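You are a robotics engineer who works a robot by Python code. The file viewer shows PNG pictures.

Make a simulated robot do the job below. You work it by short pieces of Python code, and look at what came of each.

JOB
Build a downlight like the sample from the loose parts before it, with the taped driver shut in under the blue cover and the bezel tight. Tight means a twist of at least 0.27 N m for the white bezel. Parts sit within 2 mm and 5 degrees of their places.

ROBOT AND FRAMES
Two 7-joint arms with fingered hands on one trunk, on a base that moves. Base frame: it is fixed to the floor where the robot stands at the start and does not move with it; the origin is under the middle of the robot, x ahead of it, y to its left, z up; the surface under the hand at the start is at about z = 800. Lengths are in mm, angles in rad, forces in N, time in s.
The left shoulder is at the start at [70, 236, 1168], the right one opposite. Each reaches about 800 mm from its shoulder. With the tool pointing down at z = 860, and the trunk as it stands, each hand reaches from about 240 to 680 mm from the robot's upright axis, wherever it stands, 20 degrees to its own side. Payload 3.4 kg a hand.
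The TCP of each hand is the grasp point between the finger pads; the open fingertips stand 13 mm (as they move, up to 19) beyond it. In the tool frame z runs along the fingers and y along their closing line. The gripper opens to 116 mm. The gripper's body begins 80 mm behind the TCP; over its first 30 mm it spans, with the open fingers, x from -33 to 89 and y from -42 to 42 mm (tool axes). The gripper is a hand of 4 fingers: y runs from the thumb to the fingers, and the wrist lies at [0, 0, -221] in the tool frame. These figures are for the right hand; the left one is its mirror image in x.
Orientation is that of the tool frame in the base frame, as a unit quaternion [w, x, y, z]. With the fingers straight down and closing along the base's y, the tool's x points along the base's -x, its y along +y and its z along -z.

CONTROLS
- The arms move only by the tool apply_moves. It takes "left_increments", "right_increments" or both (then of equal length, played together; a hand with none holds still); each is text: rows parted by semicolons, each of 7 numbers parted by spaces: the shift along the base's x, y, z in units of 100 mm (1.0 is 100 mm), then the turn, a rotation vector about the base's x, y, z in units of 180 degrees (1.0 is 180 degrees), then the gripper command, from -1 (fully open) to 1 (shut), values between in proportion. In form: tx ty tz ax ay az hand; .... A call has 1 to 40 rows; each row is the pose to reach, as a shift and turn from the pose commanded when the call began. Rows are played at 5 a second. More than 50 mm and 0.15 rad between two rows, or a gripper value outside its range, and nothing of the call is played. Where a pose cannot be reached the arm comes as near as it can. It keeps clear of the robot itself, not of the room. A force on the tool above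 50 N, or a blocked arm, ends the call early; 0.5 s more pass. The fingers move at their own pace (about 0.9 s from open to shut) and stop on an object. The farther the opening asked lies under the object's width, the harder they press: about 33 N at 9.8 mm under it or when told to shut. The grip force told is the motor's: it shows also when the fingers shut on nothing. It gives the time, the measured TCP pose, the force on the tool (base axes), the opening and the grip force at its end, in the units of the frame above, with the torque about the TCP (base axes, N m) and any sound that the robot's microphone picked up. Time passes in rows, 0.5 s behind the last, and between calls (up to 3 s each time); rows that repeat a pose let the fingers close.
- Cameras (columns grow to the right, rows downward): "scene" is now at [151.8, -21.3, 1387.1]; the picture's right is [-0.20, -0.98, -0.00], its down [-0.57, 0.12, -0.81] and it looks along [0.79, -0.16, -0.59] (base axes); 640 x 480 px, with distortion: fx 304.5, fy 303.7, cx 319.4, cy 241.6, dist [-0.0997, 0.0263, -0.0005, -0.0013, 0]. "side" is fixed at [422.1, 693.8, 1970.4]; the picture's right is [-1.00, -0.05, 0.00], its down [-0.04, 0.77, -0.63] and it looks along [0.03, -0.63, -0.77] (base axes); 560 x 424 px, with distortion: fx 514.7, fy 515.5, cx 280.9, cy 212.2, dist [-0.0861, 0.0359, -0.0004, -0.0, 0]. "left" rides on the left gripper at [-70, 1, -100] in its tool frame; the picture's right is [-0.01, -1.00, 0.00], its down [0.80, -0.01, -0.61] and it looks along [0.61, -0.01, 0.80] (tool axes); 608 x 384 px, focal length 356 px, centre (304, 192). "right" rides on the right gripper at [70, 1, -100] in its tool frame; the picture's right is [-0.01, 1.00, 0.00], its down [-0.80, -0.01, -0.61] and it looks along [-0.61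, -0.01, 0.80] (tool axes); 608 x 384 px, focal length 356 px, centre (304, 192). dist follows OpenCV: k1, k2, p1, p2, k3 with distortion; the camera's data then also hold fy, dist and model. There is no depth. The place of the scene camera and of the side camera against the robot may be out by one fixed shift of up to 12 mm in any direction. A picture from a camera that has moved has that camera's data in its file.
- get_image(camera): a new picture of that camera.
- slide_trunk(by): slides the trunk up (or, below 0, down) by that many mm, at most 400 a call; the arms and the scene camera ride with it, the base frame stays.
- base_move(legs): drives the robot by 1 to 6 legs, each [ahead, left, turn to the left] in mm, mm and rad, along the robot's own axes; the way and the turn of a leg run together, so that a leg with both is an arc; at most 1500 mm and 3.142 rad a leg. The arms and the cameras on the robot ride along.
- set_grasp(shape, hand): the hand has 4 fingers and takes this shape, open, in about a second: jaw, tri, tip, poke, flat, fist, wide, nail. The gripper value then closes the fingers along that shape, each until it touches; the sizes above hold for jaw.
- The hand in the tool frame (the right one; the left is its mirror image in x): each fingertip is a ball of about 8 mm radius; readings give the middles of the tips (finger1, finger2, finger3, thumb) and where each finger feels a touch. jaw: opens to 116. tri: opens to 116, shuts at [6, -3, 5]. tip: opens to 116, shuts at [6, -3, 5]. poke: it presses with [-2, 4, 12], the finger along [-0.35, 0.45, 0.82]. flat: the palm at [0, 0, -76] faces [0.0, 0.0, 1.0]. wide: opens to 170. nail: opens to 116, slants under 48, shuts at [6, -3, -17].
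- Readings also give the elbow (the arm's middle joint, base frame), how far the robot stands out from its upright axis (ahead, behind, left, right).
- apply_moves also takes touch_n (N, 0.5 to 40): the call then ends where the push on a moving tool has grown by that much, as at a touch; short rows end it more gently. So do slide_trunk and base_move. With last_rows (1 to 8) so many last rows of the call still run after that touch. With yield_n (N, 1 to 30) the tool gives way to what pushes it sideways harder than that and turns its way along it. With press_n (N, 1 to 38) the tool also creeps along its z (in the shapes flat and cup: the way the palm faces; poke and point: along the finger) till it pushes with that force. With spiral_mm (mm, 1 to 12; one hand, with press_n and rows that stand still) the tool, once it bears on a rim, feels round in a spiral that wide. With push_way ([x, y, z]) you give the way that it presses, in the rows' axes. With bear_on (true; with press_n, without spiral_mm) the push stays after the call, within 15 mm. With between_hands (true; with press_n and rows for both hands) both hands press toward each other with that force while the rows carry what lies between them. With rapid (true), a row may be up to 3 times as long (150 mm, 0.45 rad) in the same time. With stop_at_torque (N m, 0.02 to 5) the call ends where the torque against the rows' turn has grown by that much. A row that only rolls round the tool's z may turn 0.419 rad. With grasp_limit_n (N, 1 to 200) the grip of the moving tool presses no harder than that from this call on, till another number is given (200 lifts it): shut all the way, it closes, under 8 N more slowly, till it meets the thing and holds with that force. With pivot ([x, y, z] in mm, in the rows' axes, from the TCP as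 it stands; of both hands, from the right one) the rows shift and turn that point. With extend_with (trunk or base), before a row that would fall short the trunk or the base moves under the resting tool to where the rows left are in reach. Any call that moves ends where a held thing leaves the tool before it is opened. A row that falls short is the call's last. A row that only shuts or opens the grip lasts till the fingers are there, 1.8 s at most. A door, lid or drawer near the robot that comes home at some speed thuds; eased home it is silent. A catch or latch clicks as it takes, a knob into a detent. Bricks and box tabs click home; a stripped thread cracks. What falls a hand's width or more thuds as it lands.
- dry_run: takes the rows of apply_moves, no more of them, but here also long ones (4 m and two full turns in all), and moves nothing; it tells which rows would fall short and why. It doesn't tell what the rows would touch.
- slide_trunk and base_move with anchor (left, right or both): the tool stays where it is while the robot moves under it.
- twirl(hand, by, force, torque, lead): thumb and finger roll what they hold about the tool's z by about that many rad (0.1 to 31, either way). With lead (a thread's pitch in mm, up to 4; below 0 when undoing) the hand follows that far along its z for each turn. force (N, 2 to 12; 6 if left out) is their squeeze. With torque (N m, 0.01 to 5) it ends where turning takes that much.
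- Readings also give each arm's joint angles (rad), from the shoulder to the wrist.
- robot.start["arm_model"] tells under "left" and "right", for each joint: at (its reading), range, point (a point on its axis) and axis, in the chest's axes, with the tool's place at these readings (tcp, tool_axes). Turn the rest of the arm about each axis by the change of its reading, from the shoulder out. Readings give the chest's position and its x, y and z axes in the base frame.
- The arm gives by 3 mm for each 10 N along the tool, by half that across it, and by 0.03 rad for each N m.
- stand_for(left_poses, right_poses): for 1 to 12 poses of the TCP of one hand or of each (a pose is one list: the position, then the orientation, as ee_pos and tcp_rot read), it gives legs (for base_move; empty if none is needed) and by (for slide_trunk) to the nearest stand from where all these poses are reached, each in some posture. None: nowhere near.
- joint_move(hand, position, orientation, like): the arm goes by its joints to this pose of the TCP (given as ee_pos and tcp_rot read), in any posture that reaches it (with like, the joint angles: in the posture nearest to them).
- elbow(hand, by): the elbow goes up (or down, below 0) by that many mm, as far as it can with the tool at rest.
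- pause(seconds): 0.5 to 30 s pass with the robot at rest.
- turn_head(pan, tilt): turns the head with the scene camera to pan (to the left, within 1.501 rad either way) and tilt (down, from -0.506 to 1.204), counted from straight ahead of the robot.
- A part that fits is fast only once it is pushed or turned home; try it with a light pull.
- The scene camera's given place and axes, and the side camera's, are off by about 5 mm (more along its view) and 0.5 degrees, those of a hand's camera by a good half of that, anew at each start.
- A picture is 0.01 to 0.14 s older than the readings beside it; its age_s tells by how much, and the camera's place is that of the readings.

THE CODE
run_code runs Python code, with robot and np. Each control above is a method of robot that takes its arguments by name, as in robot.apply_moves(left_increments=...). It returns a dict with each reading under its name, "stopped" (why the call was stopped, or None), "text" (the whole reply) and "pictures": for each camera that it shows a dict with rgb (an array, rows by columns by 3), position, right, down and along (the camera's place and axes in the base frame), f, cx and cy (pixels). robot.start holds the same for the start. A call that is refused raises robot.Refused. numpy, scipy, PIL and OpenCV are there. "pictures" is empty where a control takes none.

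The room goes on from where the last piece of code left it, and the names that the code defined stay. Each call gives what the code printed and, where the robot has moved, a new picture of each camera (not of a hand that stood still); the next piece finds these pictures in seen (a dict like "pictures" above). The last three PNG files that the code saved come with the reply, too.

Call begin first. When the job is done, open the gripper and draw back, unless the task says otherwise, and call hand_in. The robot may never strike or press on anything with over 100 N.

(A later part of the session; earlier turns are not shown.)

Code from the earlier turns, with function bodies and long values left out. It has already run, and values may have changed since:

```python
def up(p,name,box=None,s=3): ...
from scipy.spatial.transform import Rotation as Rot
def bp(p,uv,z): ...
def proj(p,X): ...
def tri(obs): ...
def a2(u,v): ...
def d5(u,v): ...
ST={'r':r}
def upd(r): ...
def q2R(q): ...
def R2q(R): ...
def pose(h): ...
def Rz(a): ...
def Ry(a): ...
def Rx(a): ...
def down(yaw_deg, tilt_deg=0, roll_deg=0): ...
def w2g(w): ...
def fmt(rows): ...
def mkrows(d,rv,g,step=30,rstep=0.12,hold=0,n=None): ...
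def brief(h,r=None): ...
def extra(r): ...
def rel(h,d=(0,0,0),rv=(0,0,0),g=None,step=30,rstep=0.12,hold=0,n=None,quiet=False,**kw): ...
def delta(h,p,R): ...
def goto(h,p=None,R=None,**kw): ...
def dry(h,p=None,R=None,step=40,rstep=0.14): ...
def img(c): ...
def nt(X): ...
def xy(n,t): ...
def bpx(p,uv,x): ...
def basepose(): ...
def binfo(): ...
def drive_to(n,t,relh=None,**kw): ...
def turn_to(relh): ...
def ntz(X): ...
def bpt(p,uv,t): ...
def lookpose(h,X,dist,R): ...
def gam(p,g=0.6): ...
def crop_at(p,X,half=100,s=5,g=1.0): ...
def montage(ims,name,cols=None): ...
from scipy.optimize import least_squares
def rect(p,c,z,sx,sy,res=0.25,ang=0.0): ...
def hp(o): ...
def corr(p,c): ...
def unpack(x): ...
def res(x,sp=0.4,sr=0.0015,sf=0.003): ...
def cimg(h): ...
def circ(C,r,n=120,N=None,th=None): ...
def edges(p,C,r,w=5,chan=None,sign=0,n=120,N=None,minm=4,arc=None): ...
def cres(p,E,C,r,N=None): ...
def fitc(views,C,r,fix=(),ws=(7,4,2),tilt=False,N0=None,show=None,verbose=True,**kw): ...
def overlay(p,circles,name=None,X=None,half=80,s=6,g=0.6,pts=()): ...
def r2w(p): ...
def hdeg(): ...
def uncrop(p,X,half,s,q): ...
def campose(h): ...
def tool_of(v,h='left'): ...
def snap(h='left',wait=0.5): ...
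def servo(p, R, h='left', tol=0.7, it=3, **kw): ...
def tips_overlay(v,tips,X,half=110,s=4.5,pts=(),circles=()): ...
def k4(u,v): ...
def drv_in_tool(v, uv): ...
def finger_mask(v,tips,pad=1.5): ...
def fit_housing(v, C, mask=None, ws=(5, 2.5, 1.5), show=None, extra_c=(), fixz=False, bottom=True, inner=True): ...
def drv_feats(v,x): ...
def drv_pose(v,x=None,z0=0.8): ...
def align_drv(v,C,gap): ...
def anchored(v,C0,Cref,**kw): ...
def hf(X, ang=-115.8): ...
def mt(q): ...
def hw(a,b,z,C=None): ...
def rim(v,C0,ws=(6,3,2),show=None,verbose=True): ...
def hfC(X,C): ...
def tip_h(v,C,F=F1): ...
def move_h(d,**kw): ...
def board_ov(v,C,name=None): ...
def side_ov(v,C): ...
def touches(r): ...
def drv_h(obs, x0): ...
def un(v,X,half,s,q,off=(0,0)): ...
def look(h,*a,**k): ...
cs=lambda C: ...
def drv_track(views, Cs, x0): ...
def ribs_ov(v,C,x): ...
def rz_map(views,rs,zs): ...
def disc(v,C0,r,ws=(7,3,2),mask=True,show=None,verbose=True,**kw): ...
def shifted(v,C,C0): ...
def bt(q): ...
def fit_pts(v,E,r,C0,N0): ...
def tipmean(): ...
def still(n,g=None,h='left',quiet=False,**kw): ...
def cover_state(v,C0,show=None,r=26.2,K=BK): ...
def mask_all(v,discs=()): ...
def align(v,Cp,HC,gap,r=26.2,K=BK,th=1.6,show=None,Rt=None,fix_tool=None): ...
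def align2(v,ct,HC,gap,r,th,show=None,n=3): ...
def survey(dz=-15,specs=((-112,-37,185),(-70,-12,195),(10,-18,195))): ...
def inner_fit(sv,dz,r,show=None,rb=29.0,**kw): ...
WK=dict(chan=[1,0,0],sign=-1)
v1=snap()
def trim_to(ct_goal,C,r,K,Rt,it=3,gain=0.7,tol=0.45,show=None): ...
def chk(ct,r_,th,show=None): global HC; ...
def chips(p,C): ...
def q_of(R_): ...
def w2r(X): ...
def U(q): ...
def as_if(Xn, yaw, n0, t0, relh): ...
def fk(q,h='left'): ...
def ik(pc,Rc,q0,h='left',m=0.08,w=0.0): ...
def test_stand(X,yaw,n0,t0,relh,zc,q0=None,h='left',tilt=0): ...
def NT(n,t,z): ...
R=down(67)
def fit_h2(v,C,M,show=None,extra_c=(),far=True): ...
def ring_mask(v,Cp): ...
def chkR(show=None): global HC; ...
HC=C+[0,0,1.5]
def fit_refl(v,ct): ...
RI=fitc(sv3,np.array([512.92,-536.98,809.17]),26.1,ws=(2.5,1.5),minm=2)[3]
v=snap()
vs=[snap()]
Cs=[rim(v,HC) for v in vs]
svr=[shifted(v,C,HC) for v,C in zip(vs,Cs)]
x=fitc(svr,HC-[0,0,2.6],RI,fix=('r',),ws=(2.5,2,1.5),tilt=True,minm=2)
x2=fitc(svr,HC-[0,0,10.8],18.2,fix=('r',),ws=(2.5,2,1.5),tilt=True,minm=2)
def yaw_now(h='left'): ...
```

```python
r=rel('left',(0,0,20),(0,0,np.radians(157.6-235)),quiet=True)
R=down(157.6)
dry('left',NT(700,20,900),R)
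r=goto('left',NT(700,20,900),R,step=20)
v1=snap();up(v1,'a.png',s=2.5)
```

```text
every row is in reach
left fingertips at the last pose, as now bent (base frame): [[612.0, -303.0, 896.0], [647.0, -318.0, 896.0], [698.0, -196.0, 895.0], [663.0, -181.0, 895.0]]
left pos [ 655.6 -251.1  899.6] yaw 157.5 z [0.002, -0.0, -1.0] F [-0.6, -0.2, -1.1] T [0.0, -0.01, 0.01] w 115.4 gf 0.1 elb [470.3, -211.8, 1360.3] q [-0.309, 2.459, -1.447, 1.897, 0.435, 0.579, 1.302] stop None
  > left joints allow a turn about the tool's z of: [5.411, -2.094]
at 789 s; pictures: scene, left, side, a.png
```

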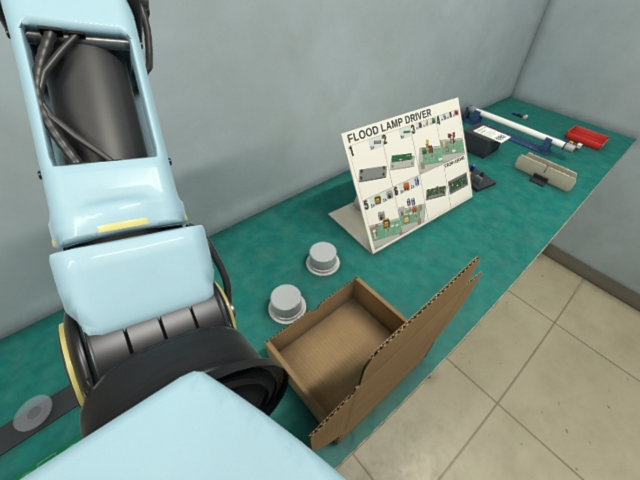

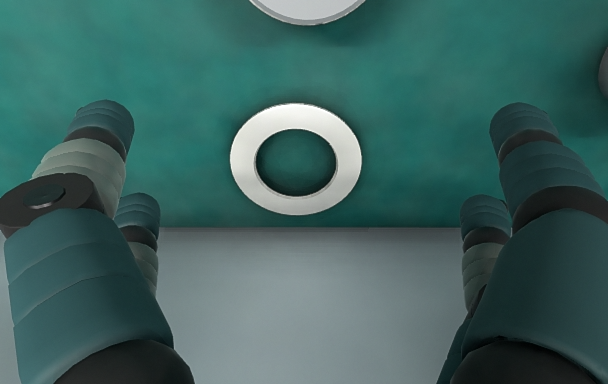

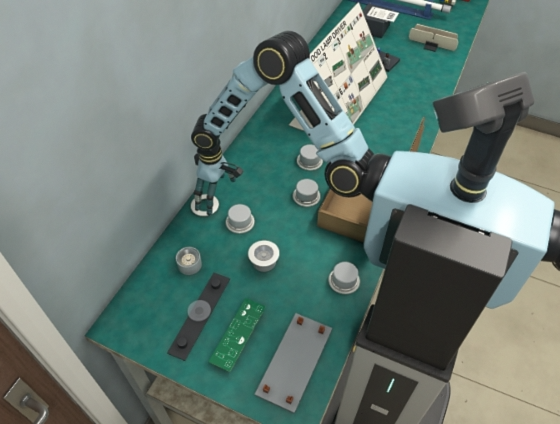

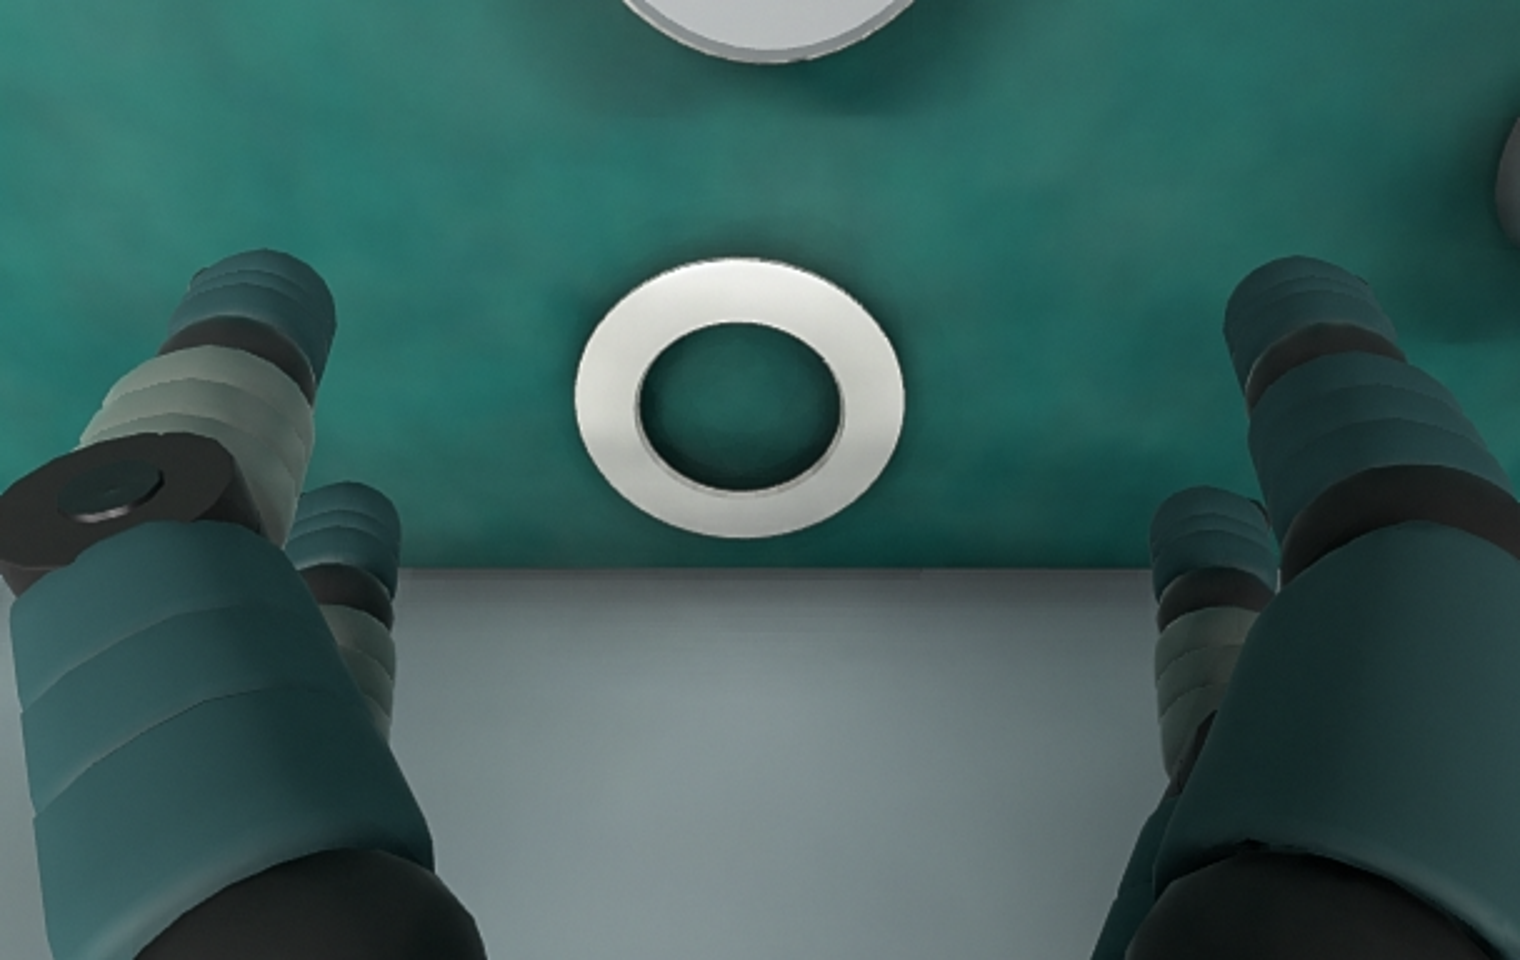

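```python
BZ=bp(v1,(296,159),809);print(nt(BZ[:2]),'wall',nt(bp(v1,(296,227.5),800.3)[:2]),nt(bp(v1,(420,227.5),800.3)[:2]))
x=fitc([v1,vs[0]],BZ,41,ws=(8,5,2),**WK);BZ=x[:3];print(nt(BZ[:2]))
xi=fitc([v1],BZ,26,fix=('z',),ws=(5,2),chan=[1,0,0],sign=1)
up(gam(vs[0],0.7),'a.png',box=(180,260,450,380),s=7)
r=goto('left',NT(700,-110,880),down(200),step=20,quiet=True)
r=rel('left',(0,0,0),(0,0,np.radians(40)),quiet=True)
r=goto('left',NT(720,-120,850),down(240),step=15)
v2=snap();crop_at(v2,BZ,90,7,0.7).save('b.png')
```

```text
[748.06  10.25] wall [814.57   9.24] [814.35 103.24]
C [ 699.45 -277.61  809.49] r 41.39  n [120, 120] med 0.13 inl 1.00
[752.46   9.88]
C [ 698.82 -277.3   809.49] r 25.34  n [120] med 0.09 inl 1.00
left pos [ 618.6 -385.4  849. ] yaw -120.3 z [0.008, -0.002, -1.0] F [0.8, 0.3, 0.7] T [-0.02, 0.04, 0.03] w 115.4 gf 0.0 elb [431.6, -297.8, 1296.7] q [-0.833, 2.459, -0.972, 1.616, 0.656, 0.653, 2.955] stop None
  > left joints allow a turn about the tool's z of: [6.283, -0.175]
at 795 s; pictures: scene, left, side, a.png, b.png
```

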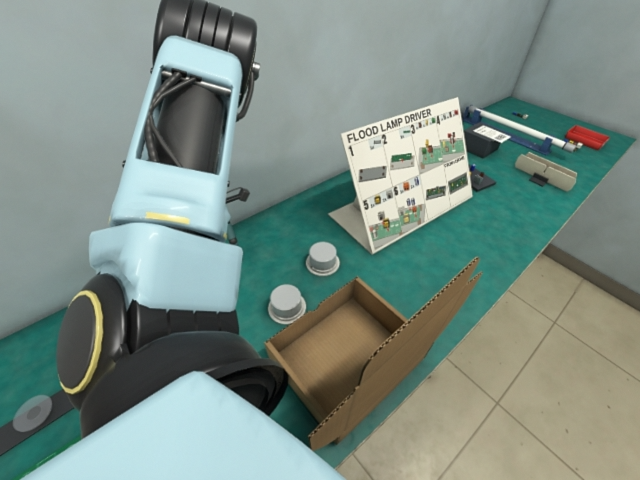

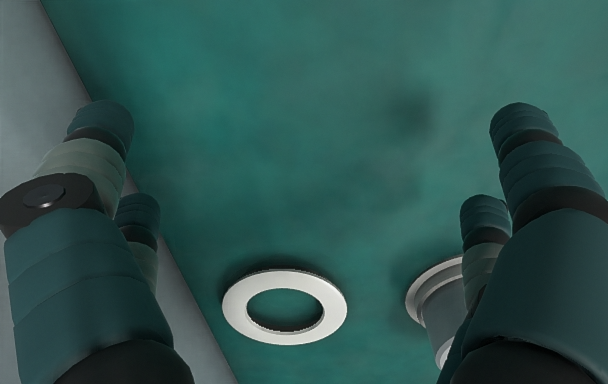

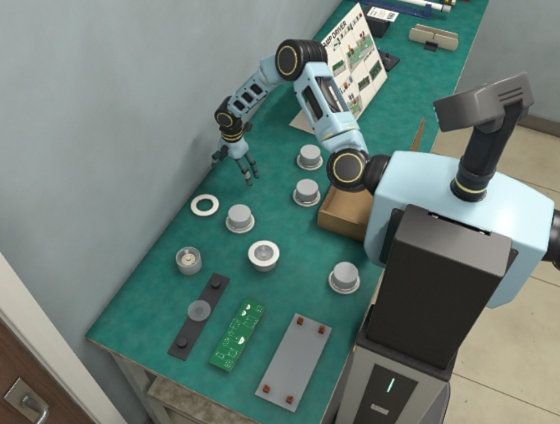

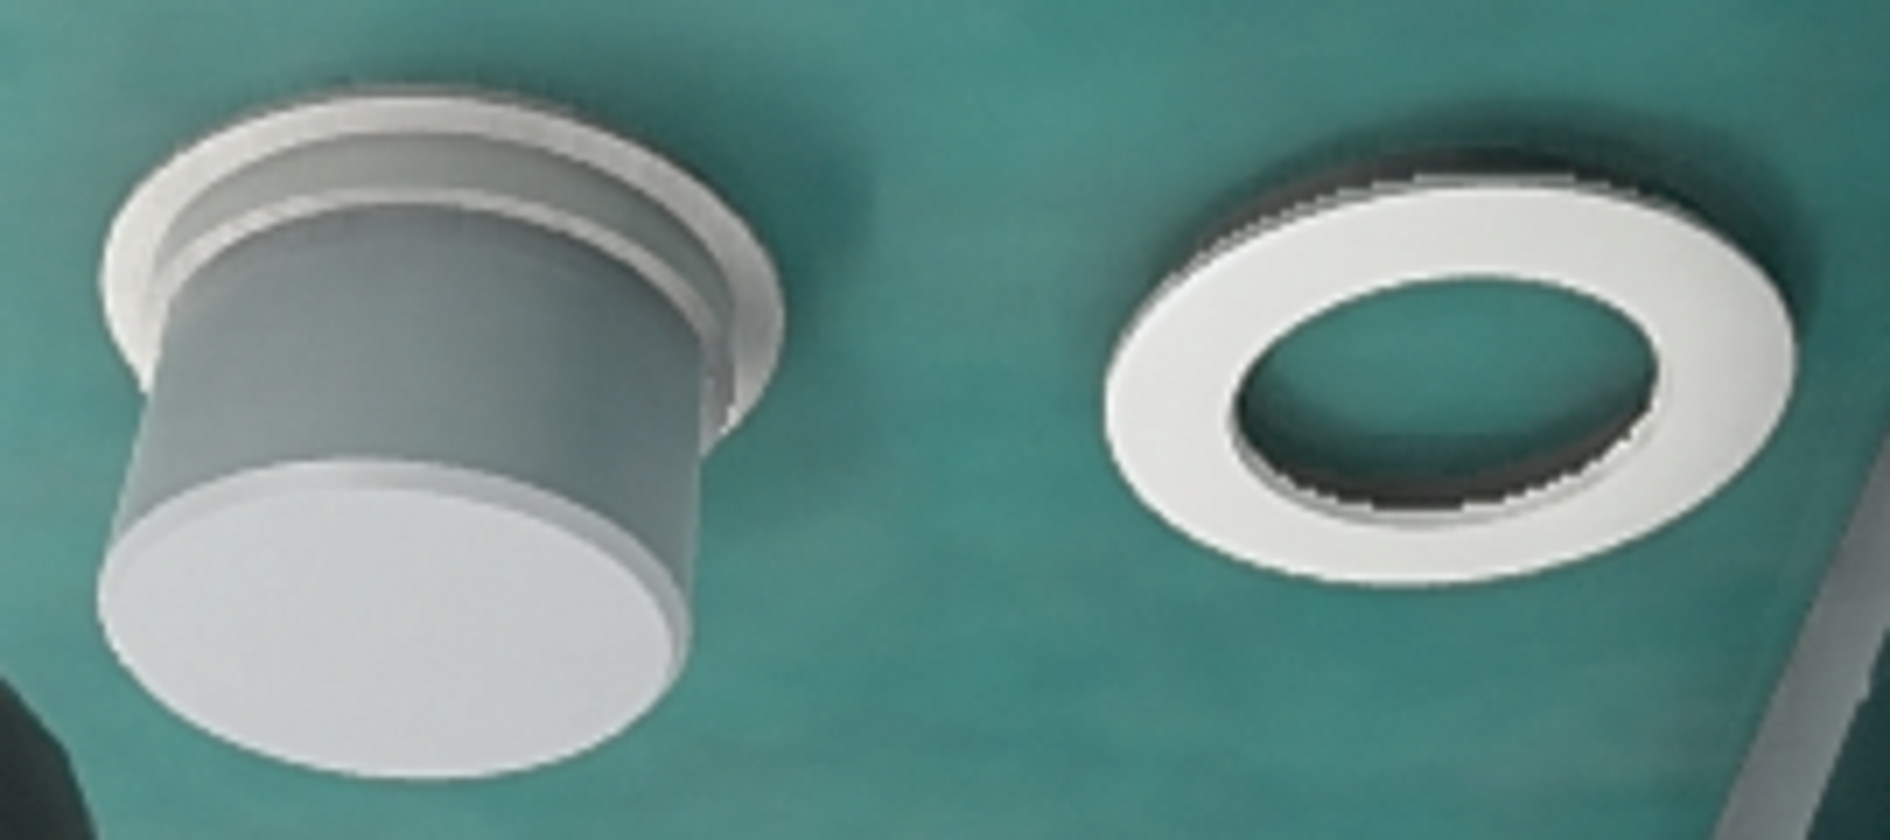

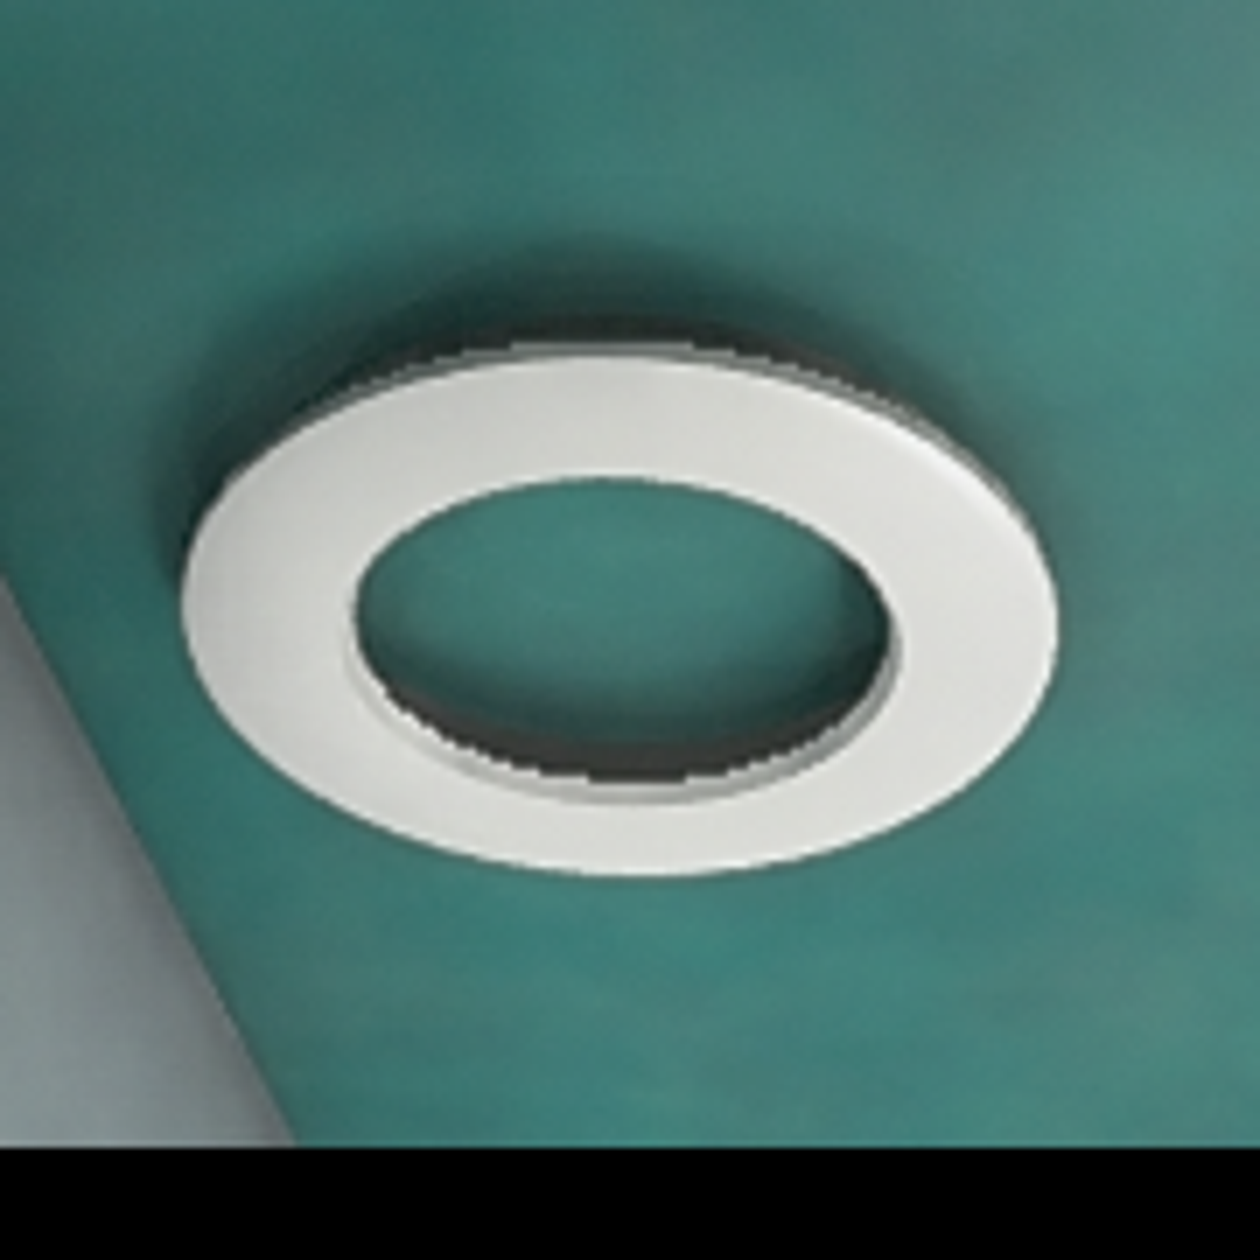

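```python
x=fitc([v1,vs[0],v2],BZ,41.4,ws=(5,3,2),**WK);BZ=x[:3];print(nt(BZ[:2]))
r=goto('left',NT(690,-60,900),down(200),step=20,quiet=True)
r=goto('left',NT(660,150,900),down(150),step=20)
LN=np.array([661.2,76.6,822.6])
for yaw in(150,110,67):
    print(yaw);dry('left',LN+[0,0,50],down(yaw),step=20)
    s_=robot.stand_for(left_poses=[[float(a) for a in list(LN-[0,0,10])+q_of(down(yaw))]]);print(s_['text'])
```

```text
C [ 699.49 -277.51  809.66] r 41.35  n [120, 120, 114] med 0.24 inl 0.74
[752.46   9.98]
left pos [ 668.6 -112.6  900.8] yaw 150.3 z [0.002, 0.001, -1.0] F [0.1, -0.2, -0.3] T [-0.02, 0.01, -0.02] w 115.4 gf 0.0 elb [504.1, -92.1, 1378.0] q [0.243, 2.541, -1.95, 2.016, -0.045, 0.48, 1.176] stop None
  > left joints allow a turn about the tool's z of: [4.189, -2.618]
150
every row is in reach
left fingertips at the last pose, as now bent (base frame): [[611.0, 29.0, 869.0], [644.0, 10.0, 869.0], [711.0, 123.0, 868.0], [678.0, 143.0, 868.0]]
legs: []
by: 0.0
110
every row is in reach
left fingertips at the last pose, as now bent (base frame): [[593.0, 72.0, 869.0], [605.0, 36.0, 869.0], [730.0, 80.0, 868.0], [717.0, 116.0, 868.0]]
legs: []
by: 0.0
67
every row is in reach
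left fingertips at the last pose, as now bent (base frame): [[608.0, 120.0, 869.0], [593.0, 85.0, 869.0], [714.0, 33.0, 868.0], [729.0, 67.0, 868.0]]
legs: []
by: 0.0
at 800 s; pictures: scene, left, side
```

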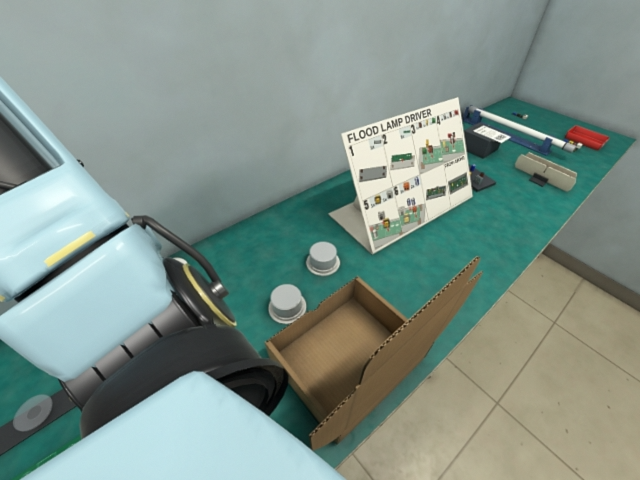

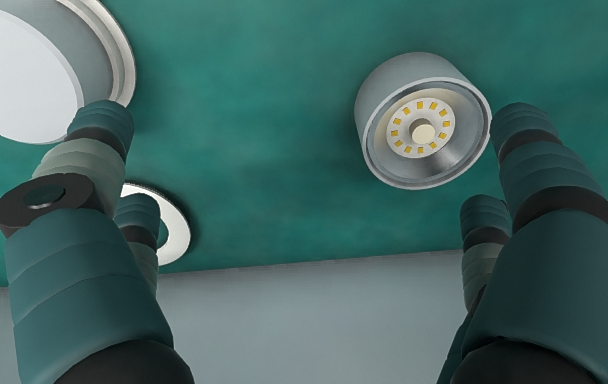

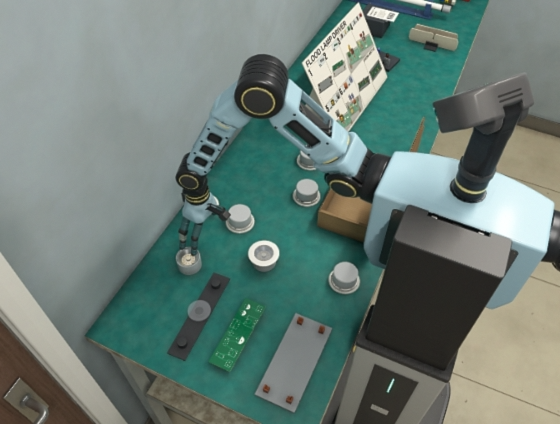

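```python
R=down(67)
r=goto('left',LN+[0,0,65],R,step=20,g=w2g(52))
v1=snap();x1=disc(v1,LN,29.2,ws=(9,5,2),tilt=True,show='a.png',**WK)
v2=servo(np.r_[x1[:2],x1[2]+22],R,it=1)
x2=disc(v2,x1[:3],29.2,tilt=True,show='b.png',**WK)
print(v2['R'].T@(x2[:3]-v2['p']),ST['r']['left_fingertips'])
```

```text
left pos [661.8  77.4 886.9] yaw 66.8 z [-0.004, -0.001, -1.0] F [-0.7, -0.4, 0.5] T [0.02, -0.04, -0.03] w 52.0 gf 0.0 elb [562.1, -190.3, 1213.9] q [-0.625, 1.777, -2.185, 1.878, 1.497, 1.22, -1.724] stop None
  > left joints allow a turn about the tool's z of: [1.222, -4.712]
C [662.65  76.82 820.5 ] r 29.20 ('N', [0.023, 0.046]) n [120] med 0.13 inl 1.00
C [662.36  75.95 822.67] r 29.20 ('N', [0.018, 0.039]) n [120] med 0.16 inl 0.97
[-1.35 -0.48 21.21] [[-18.9, 32.6, -10.8], [18.9, 31.6, -11.5], [19.0, -32.4, -10.7], [-19.4, -32.6, -10.8]]
at 807 s; pictures: scene, left, side, a.png, b.png
```

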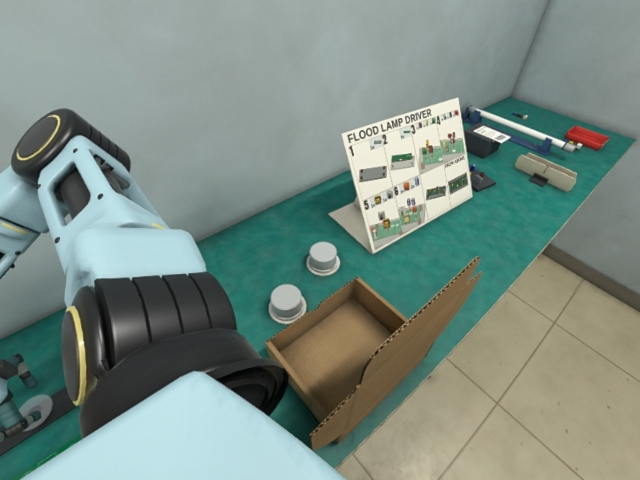

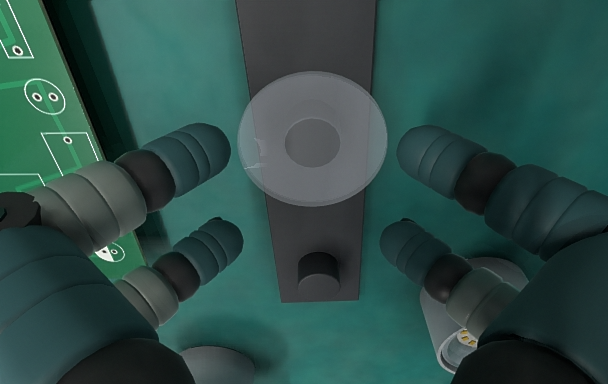

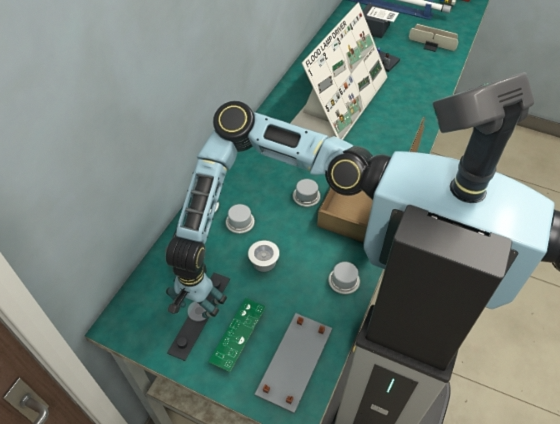

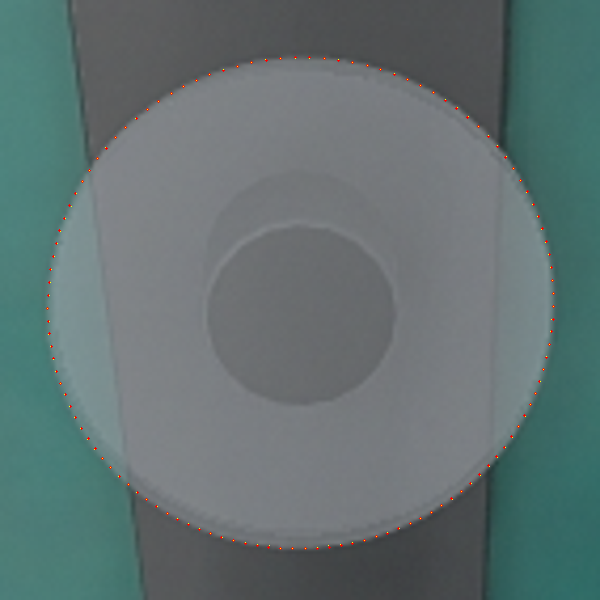

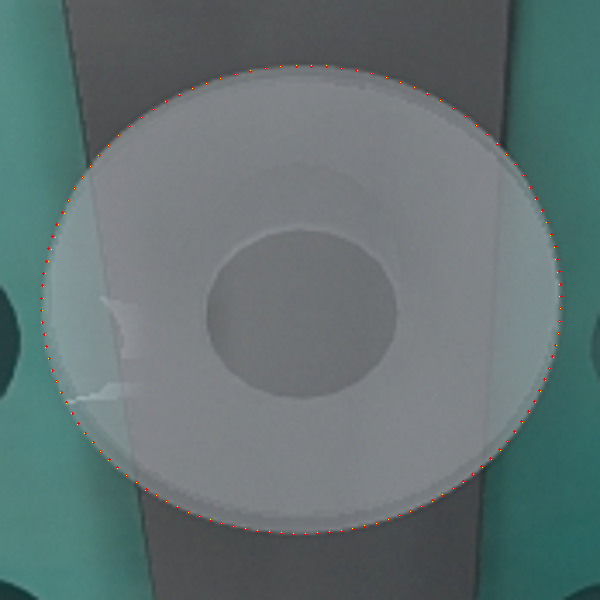

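```python
def fit_thick(v,C,r_,th,ws=(4,2.5,1.5),K=WK,M=None,show=None,verbose=True):
    C=np.array(C,float);cam=v['position']
    if M is None: M=finger_mask(v,ST['r']['left_fingertips'])
    def near(t_):
        d=cam[:2]-C[:2];return (np.cos(t_)*d[0]+np.sin(t_)*d[1]-r_)/np.linalg.norm(d)
    ok=lambda U:M[int(np.clip(U[1],0,383)),int(np.clip(U[0],0,607))]==0
    sp=[(0,lambda t_,U:ok(U) and near(t_)<-0.05),(-th,lambda t_,U:ok(U) and near(t_)>0.05)]
    for w in ws:
        Es=[edges(v,C+[0,0,dz],r_,w,arc=a,minm=2.5,**K) for dz,a in sp]
        s=least_squares(lambda x:np.concatenate([cres(v,E,x+[0,0,dz],r_) for (dz,a),E in zip(sp,Es) if len(E)>2]),C,loss='cauchy',f_scale=0.4);C=s.x
    ct=v['R'].T@(C-v['p'])
    if verbose: print('  top',C,'in tool',ct,[len(E) for E in Es],'med %.2f'%np.median(np.abs(s.fun)),'tips',np.round(tipmean(),1),'w',ST['r']['left_gripper_width'],'gf',ST['r']['left_grasp_force'],touches(ST['r']))
    if show: overlay(v,[(C,r_),(C-[0,0,th],r_)],show,X=C,half=int(r_*3.6),s=900/int(r_*3.6)/2,g=0.7)
    return C,ct
def trim2(goal,C,r_,th,Rt,it=3,gain=0.5,tol=0.45,show=None,K=WK):
    for i in range(it+1):
        v=snap();C,ct=fit_thick(v,C,r_,th,show=show,K=K);e=ct-np.array(goal);rv=Rot.from_matrix(Rt@v['R'].T).as_rotvec()
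        if i==it or np.abs(e).max()<tol: break
        big=np.linalg.norm(e)>3
        rel('left',v['R']@e*(1 if big else gain),rv*(1 if big else 0.5),step=6,hold=2,quiet=True)
    return v,C
LN,ct=fit_thick(v2,x2[:3],29.2,3)
v,LN=trim2([-0.4,0,4],LN,29.2,3,R,it=1)
v,LN=trim2([-0.4,0,-5],LN,29.2,3,R,it=4)
r=still(3,g=w2g(47.5),grasp_limit_n=5)
v=snap();LN,ct=fit_thick(v,LN,29.2,3,show='a.png')
```

```text
top [662.2   75.54 823.14] in tool [-0.92 -0.5  20.74] [74, 41] med 0.10 tips [ 32.3 -11. ] w 52.0 gf 0.1 []
  top [662.24  75.56 823.14] in tool [-0.89 -0.44 20.83] [74, 41] med 0.11 tips [ 32.3 -11. ] w 52.0 gf 0.1 []
  top [662.6   76.89 823.13] in tool [ 0.6  -0.39  3.4 ] [65, 41] med 0.08 tips [ 32.3 -11. ] w 52.0 gf 0.1 []
  top [662.59  76.82 823.1 ] in tool [ 0.57 -0.37  3.43] [65, 41] med 0.08 tips [ 32.3 -11. ] w 52.0 gf 0.0 []
  top [663.11  77.12 823.91] in tool [-0.63 -0.02 -4.27] [67, 39] med 0.08 tips [ 32.3 -11. ] w 52.0 gf 0.1 []
  top [662.56  76.4  823.02] in tool [-0.27  0.51 -4.97] [66, 38] med 0.09 tips [ 32.3 -11. ] w 52.0 gf 0.0 []
  top [662.59  76.46 823.03] in tool [-0.88  0.31 -4.77] [67, 38] med 0.06 tips [ 32.3 -11. ] w 52.0 gf 0.1 []
  top [662.58  76.43 823.04] in tool [-0.84  0.29 -4.78] [67, 39] med 0.08 tips [ 32.3 -11. ] w 52.0 gf 0.0 []
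left pos [663.   77.2 818.3] yaw 67.0 z [0.002, 0.001, -1.0] F [0.3, 1.0, -0.3] T [0.01, -0.02, -0.03] w 46.3 gf 0.0 elb [572.1, -175.6, 1186.9] q [-0.555, 1.669, -2.094, 1.801, 1.602, 1.075, -1.744] stop None
  > left_mean force: [-0.02, -0.05, 0.2]
  > right_mean force: [0.13, -0.02, 0.02]
  > left joints allow a turn about the tool's z of: [1.222, -4.712]
  top [663.15  75.94 823.04] in tool [-0.6  -0.42 -4.79] [58, 35] med 0.08 tips [ 28.3 -14.2] w 47.3 gf 0.1 []
at 817 s; pictures: scene, left, side, a.png
```

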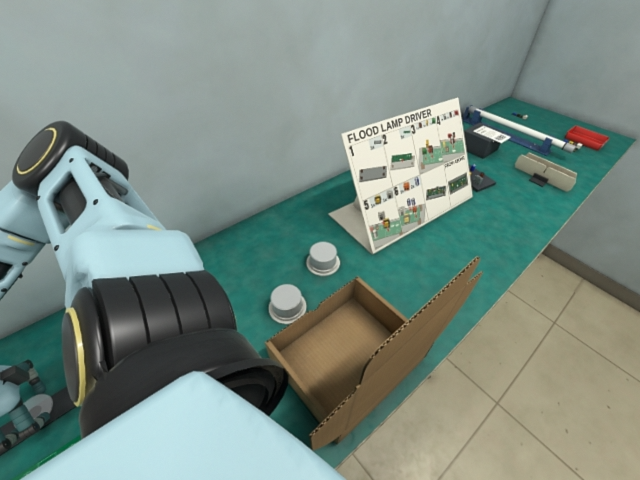

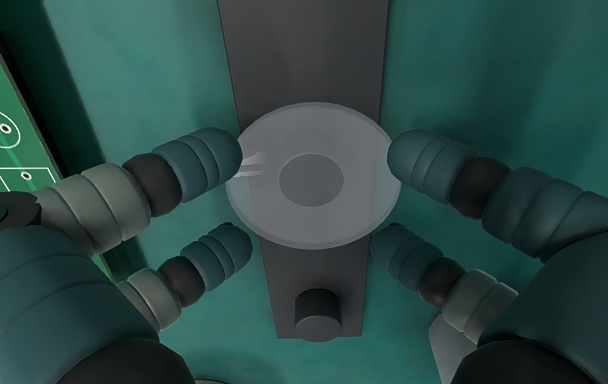

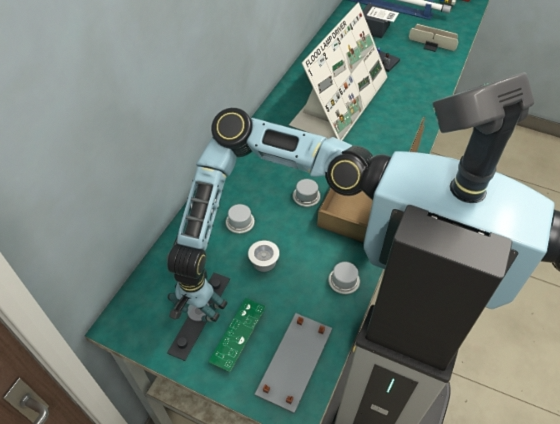

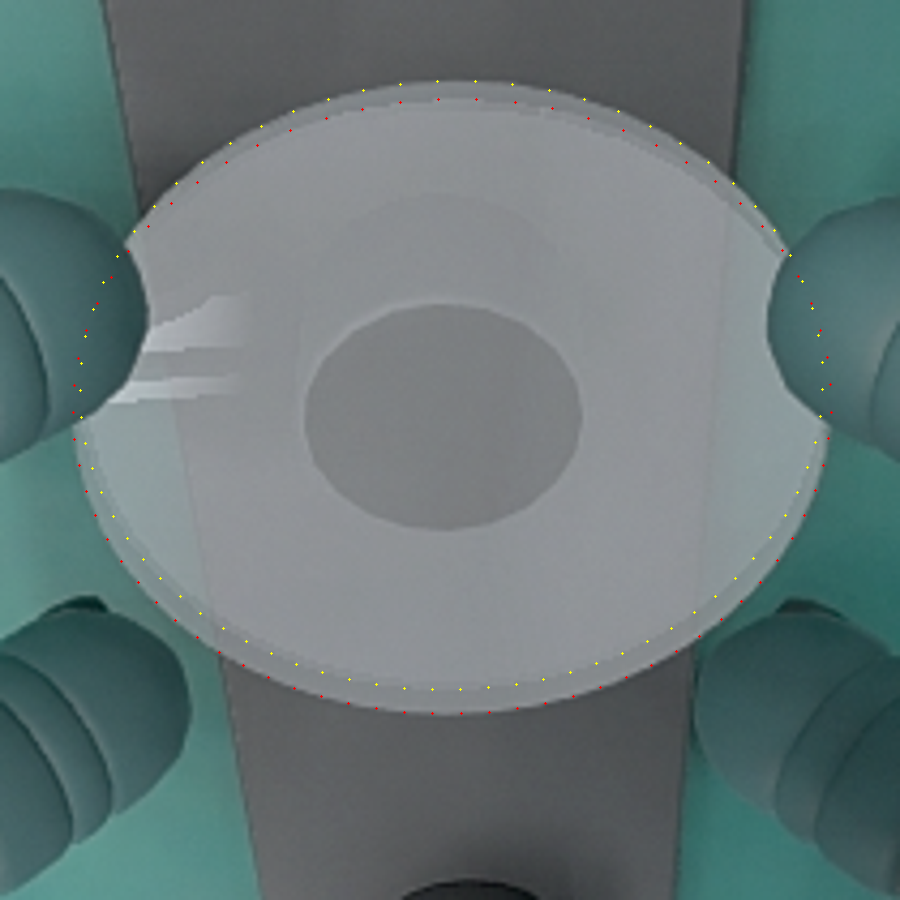

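```python
r=rel('left',(0,0,-3.8),step=0.5,touch_n=1.0)
v=snap();LN,ct=fit_thick(v,LN,29.2,3)
for w in (43,39):
    r=still(5,g=w2g(w),grasp_limit_n=5,press_n=2.5)
    v=snap();LN,ct=fit_thick(v,LN,29.2,3,show='a.png')
```

```text
left pos [663.   77.2 818.4] yaw 67.0 z [0.002, 0.001, -1.0] F [-0.3, -0.3, -0.3] T [0.02, 0.01, -0.03] w 47.3 gf 0.1 elb [572.1, -175.6, 1186.9] q [-0.555, 1.669, -2.094, 1.801, 1.602, 1.075, -1.744] stop stopped in row 1 (left hand): the held thing left the tool; the commanded pose is now the measured one
  > left joints allow a turn about the tool's z of: [1.222, -4.712]
  > stopped in row 1 (left hand): the held thing left the tool; the commanded pose is now the measured one
  top [663.16  75.93 823.03] in tool [-0.6  -0.44 -4.78] [58, 34] med 0.08 tips [ 28.1 -13.9] w 47.3 gf 0.0 []
left pos [662.9  75.2 815.9] yaw 67.0 z [0.002, 0.001, -1.0] F [0.3, 0.4, 2.1] T [0.02, 0.01, 0.01] w 42.6 gf 0.1 elb [573.8, -175.2, 1184.7] q [-0.552, 1.663, -2.091, 1.796, 1.607, 1.068, -1.744] stop None
  > left_mean force: [-0.15, -0.1, 0.37]
  > left_touch: [[-17.1, 24.2, -8.1], -, -, [-16.8, -23.8, -8.2]]
  > right_mean force: [-0.01, 0.07, 0.06]
  > left joints allow a turn about the tool's z of: [1.222, -4.712]
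  top [661.79  77.18 824.62] in tool [-0.65 -0.1  -8.2 ] [44, 30] med 0.06 tips [ 27.3 -15.1] w 42.5 gf 0.1 ['left_touch: [[-16.3, 23.8, -8.9], -, [15.8, -24.0, -9.3], [-17.6, -24.0, -8.1]]']
left pos [663.   75.4 815.7] yaw 67.0 z [0.002, 0.001, -1.0] F [-0.5, -0.7, 2.9] T [0.03, 0.07, 0.03] w 40.4 gf 4.9 elb [573.8, -175.2, 1184.7] q [-0.553, 1.662, -2.091, 1.794, 1.607, 1.07, -1.744] stop None
  > left_mean force: [0.44, -0.14, 2.35]
  > left_touch: [[-14.7, 25.1, -6.7], [15.3, 23.8, -7.2], [12.9, -24.2, -7.2], [-13.8, -25.7, -7.6]]
  > right_mean force: [-0.11, -0.15, 0.12]
  > left joints allow a turn about the tool's z of: [1.222, -4.712]
  top [661.72  75.95 824.  ] in tool [-0.56 -0.08 -8.36] [39, 29] med 0.07 tips [ 25.7 -15.8] w 40.5 gf 4.3 ['left_touch: [[-14.1, 25.3, -7.2], [14.3, 24.1, -7.2], [14.8, -24.0, -7.3], [-13.6, -24.9, -6.5]]']
at 822 s; pictures: scene, left, side, a.png
```

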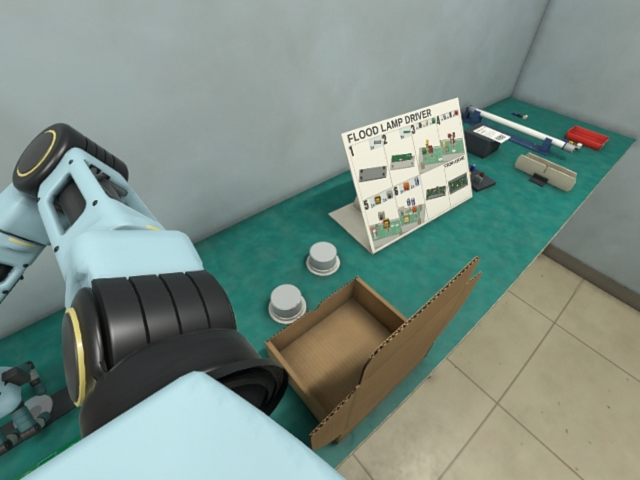

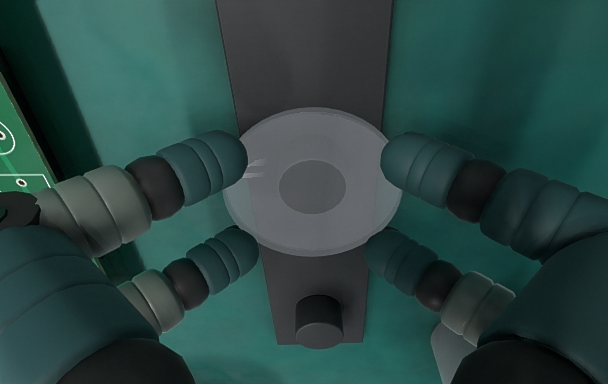

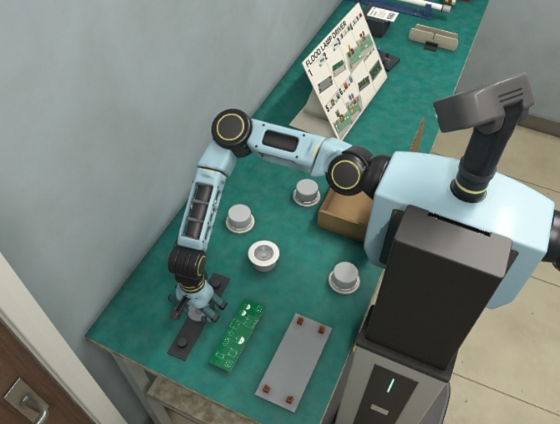

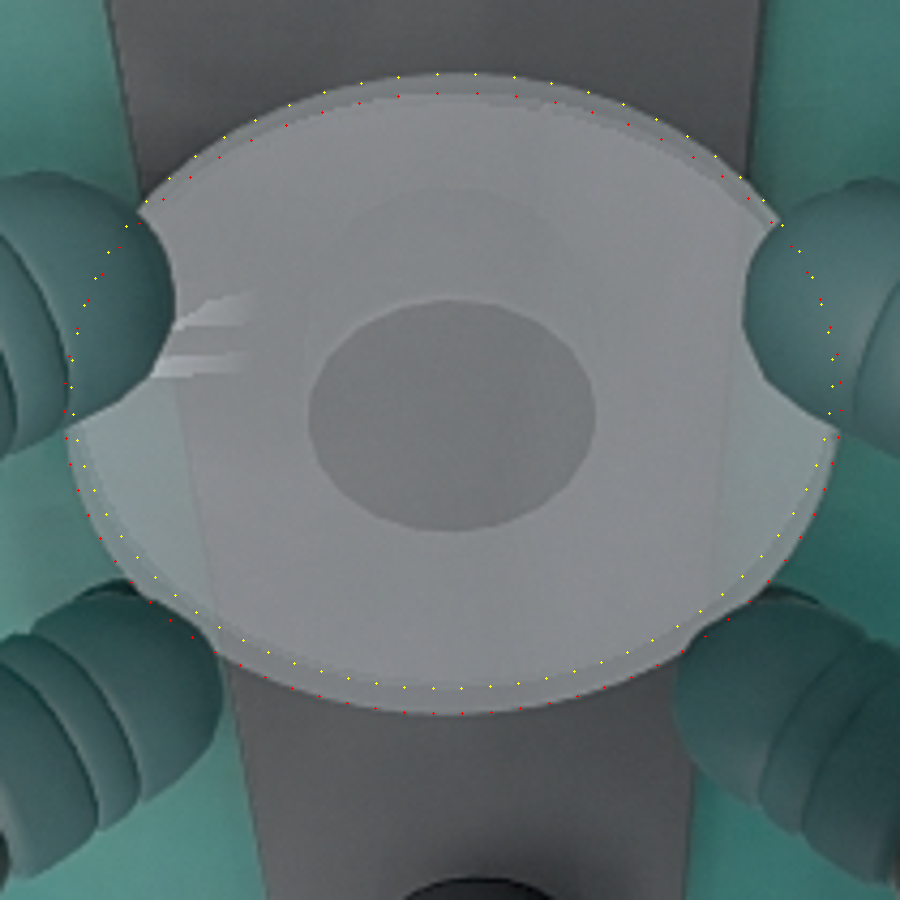

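```python
r=rel('left',(0,0,8),step=2,hold=2)
v=snap();LN,ctN=fit_thick(v,LN+[0,0,7],29.2,3)
assert abs(ctN[2]+8.4)<1.0
r=rel('left',(0,0,36),step=8,quiet=True)
tgt=HC+[0,0,22]-R@ctN
dry('left',tgt,R,step=12)
r=goto('left',tgt,R,step=10,hold=2)
v=snap();Cp=v['p']+v['R']@ctN
overlay(v,[(HC,32),(Cp,29.2),(Cp-[0,0,3],29.2)],'a.png',X=HC,half=125,s=4)
```

```text
left pos [661.8  76.1 822.9] yaw 67.0 z [0.002, 0.001, -1.0] F [-0.1, 0.5, 0.0] T [-0.03, -0.04, -0.03] w 40.3 gf 4.8 elb [573.6, -179.1, 1185.0] q [-0.56, 1.679, -2.096, 1.81, 1.597, 1.08, -1.744] stop None
  > left_mean force: [-0.04, 0.13, -0.13]
  > left_touch: [[-15.2, 25.2, -7.6], [13.8, 24.8, -7.8], [13.3, -25.2, -7.2], [-14.3, -25.2, -7.5]]
  > right_mean force: [-0.1, -0.63, -0.09]
  > left joints allow a turn about the tool's z of: [1.222, -4.712]
  top [662.57  75.68 832.29] in tool [-0.54 -0.07 -8.18] [39, 29] med 0.07 tips [ 25.7 -15.8] w 40.3 gf 4.6 ['left_touch: [[-15.2, 24.9, -7.3], [13.7, 24.8, -6.6], [13.9, -25.2, -7.0], [-14.1, -25.0, -7.4]]']
every row is in reach
left fingertips at the last pose, as now bent (base frame): [[694.0, -43.0, 871.0], [679.0, -78.0, 871.0], [727.0, -98.0, 871.0], [742.0, -63.0, 871.0]]
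left pos [710.  -71.9 856. ] yaw 67.0 z [0.0, 0.0, -1.0] F [-0.4, -0.5, -0.5] T [0.01, -0.03, 0.01] w 39.8 gf 2.3 elb [529.9, -228.9, 1264.3] q [-0.625, 2.059, -1.794, 1.787, 1.243, 0.878, -1.237] stop None
  > left_mean force: [-0.23, -0.5, 0.05]
  > left_touch: [[-14.6, 24.8, -7.1], [14.1, 25.1, -6.2], [13.3, -24.3, -6.6], [-14.2, -25.0, -6.8]]
  > right_mean force: [0.45, -0.34, 0.0]
  > left joints allow a turn about the tool's z of: [3.142, -4.189]
at 830 s; pictures: scene, left, side, a.png
```

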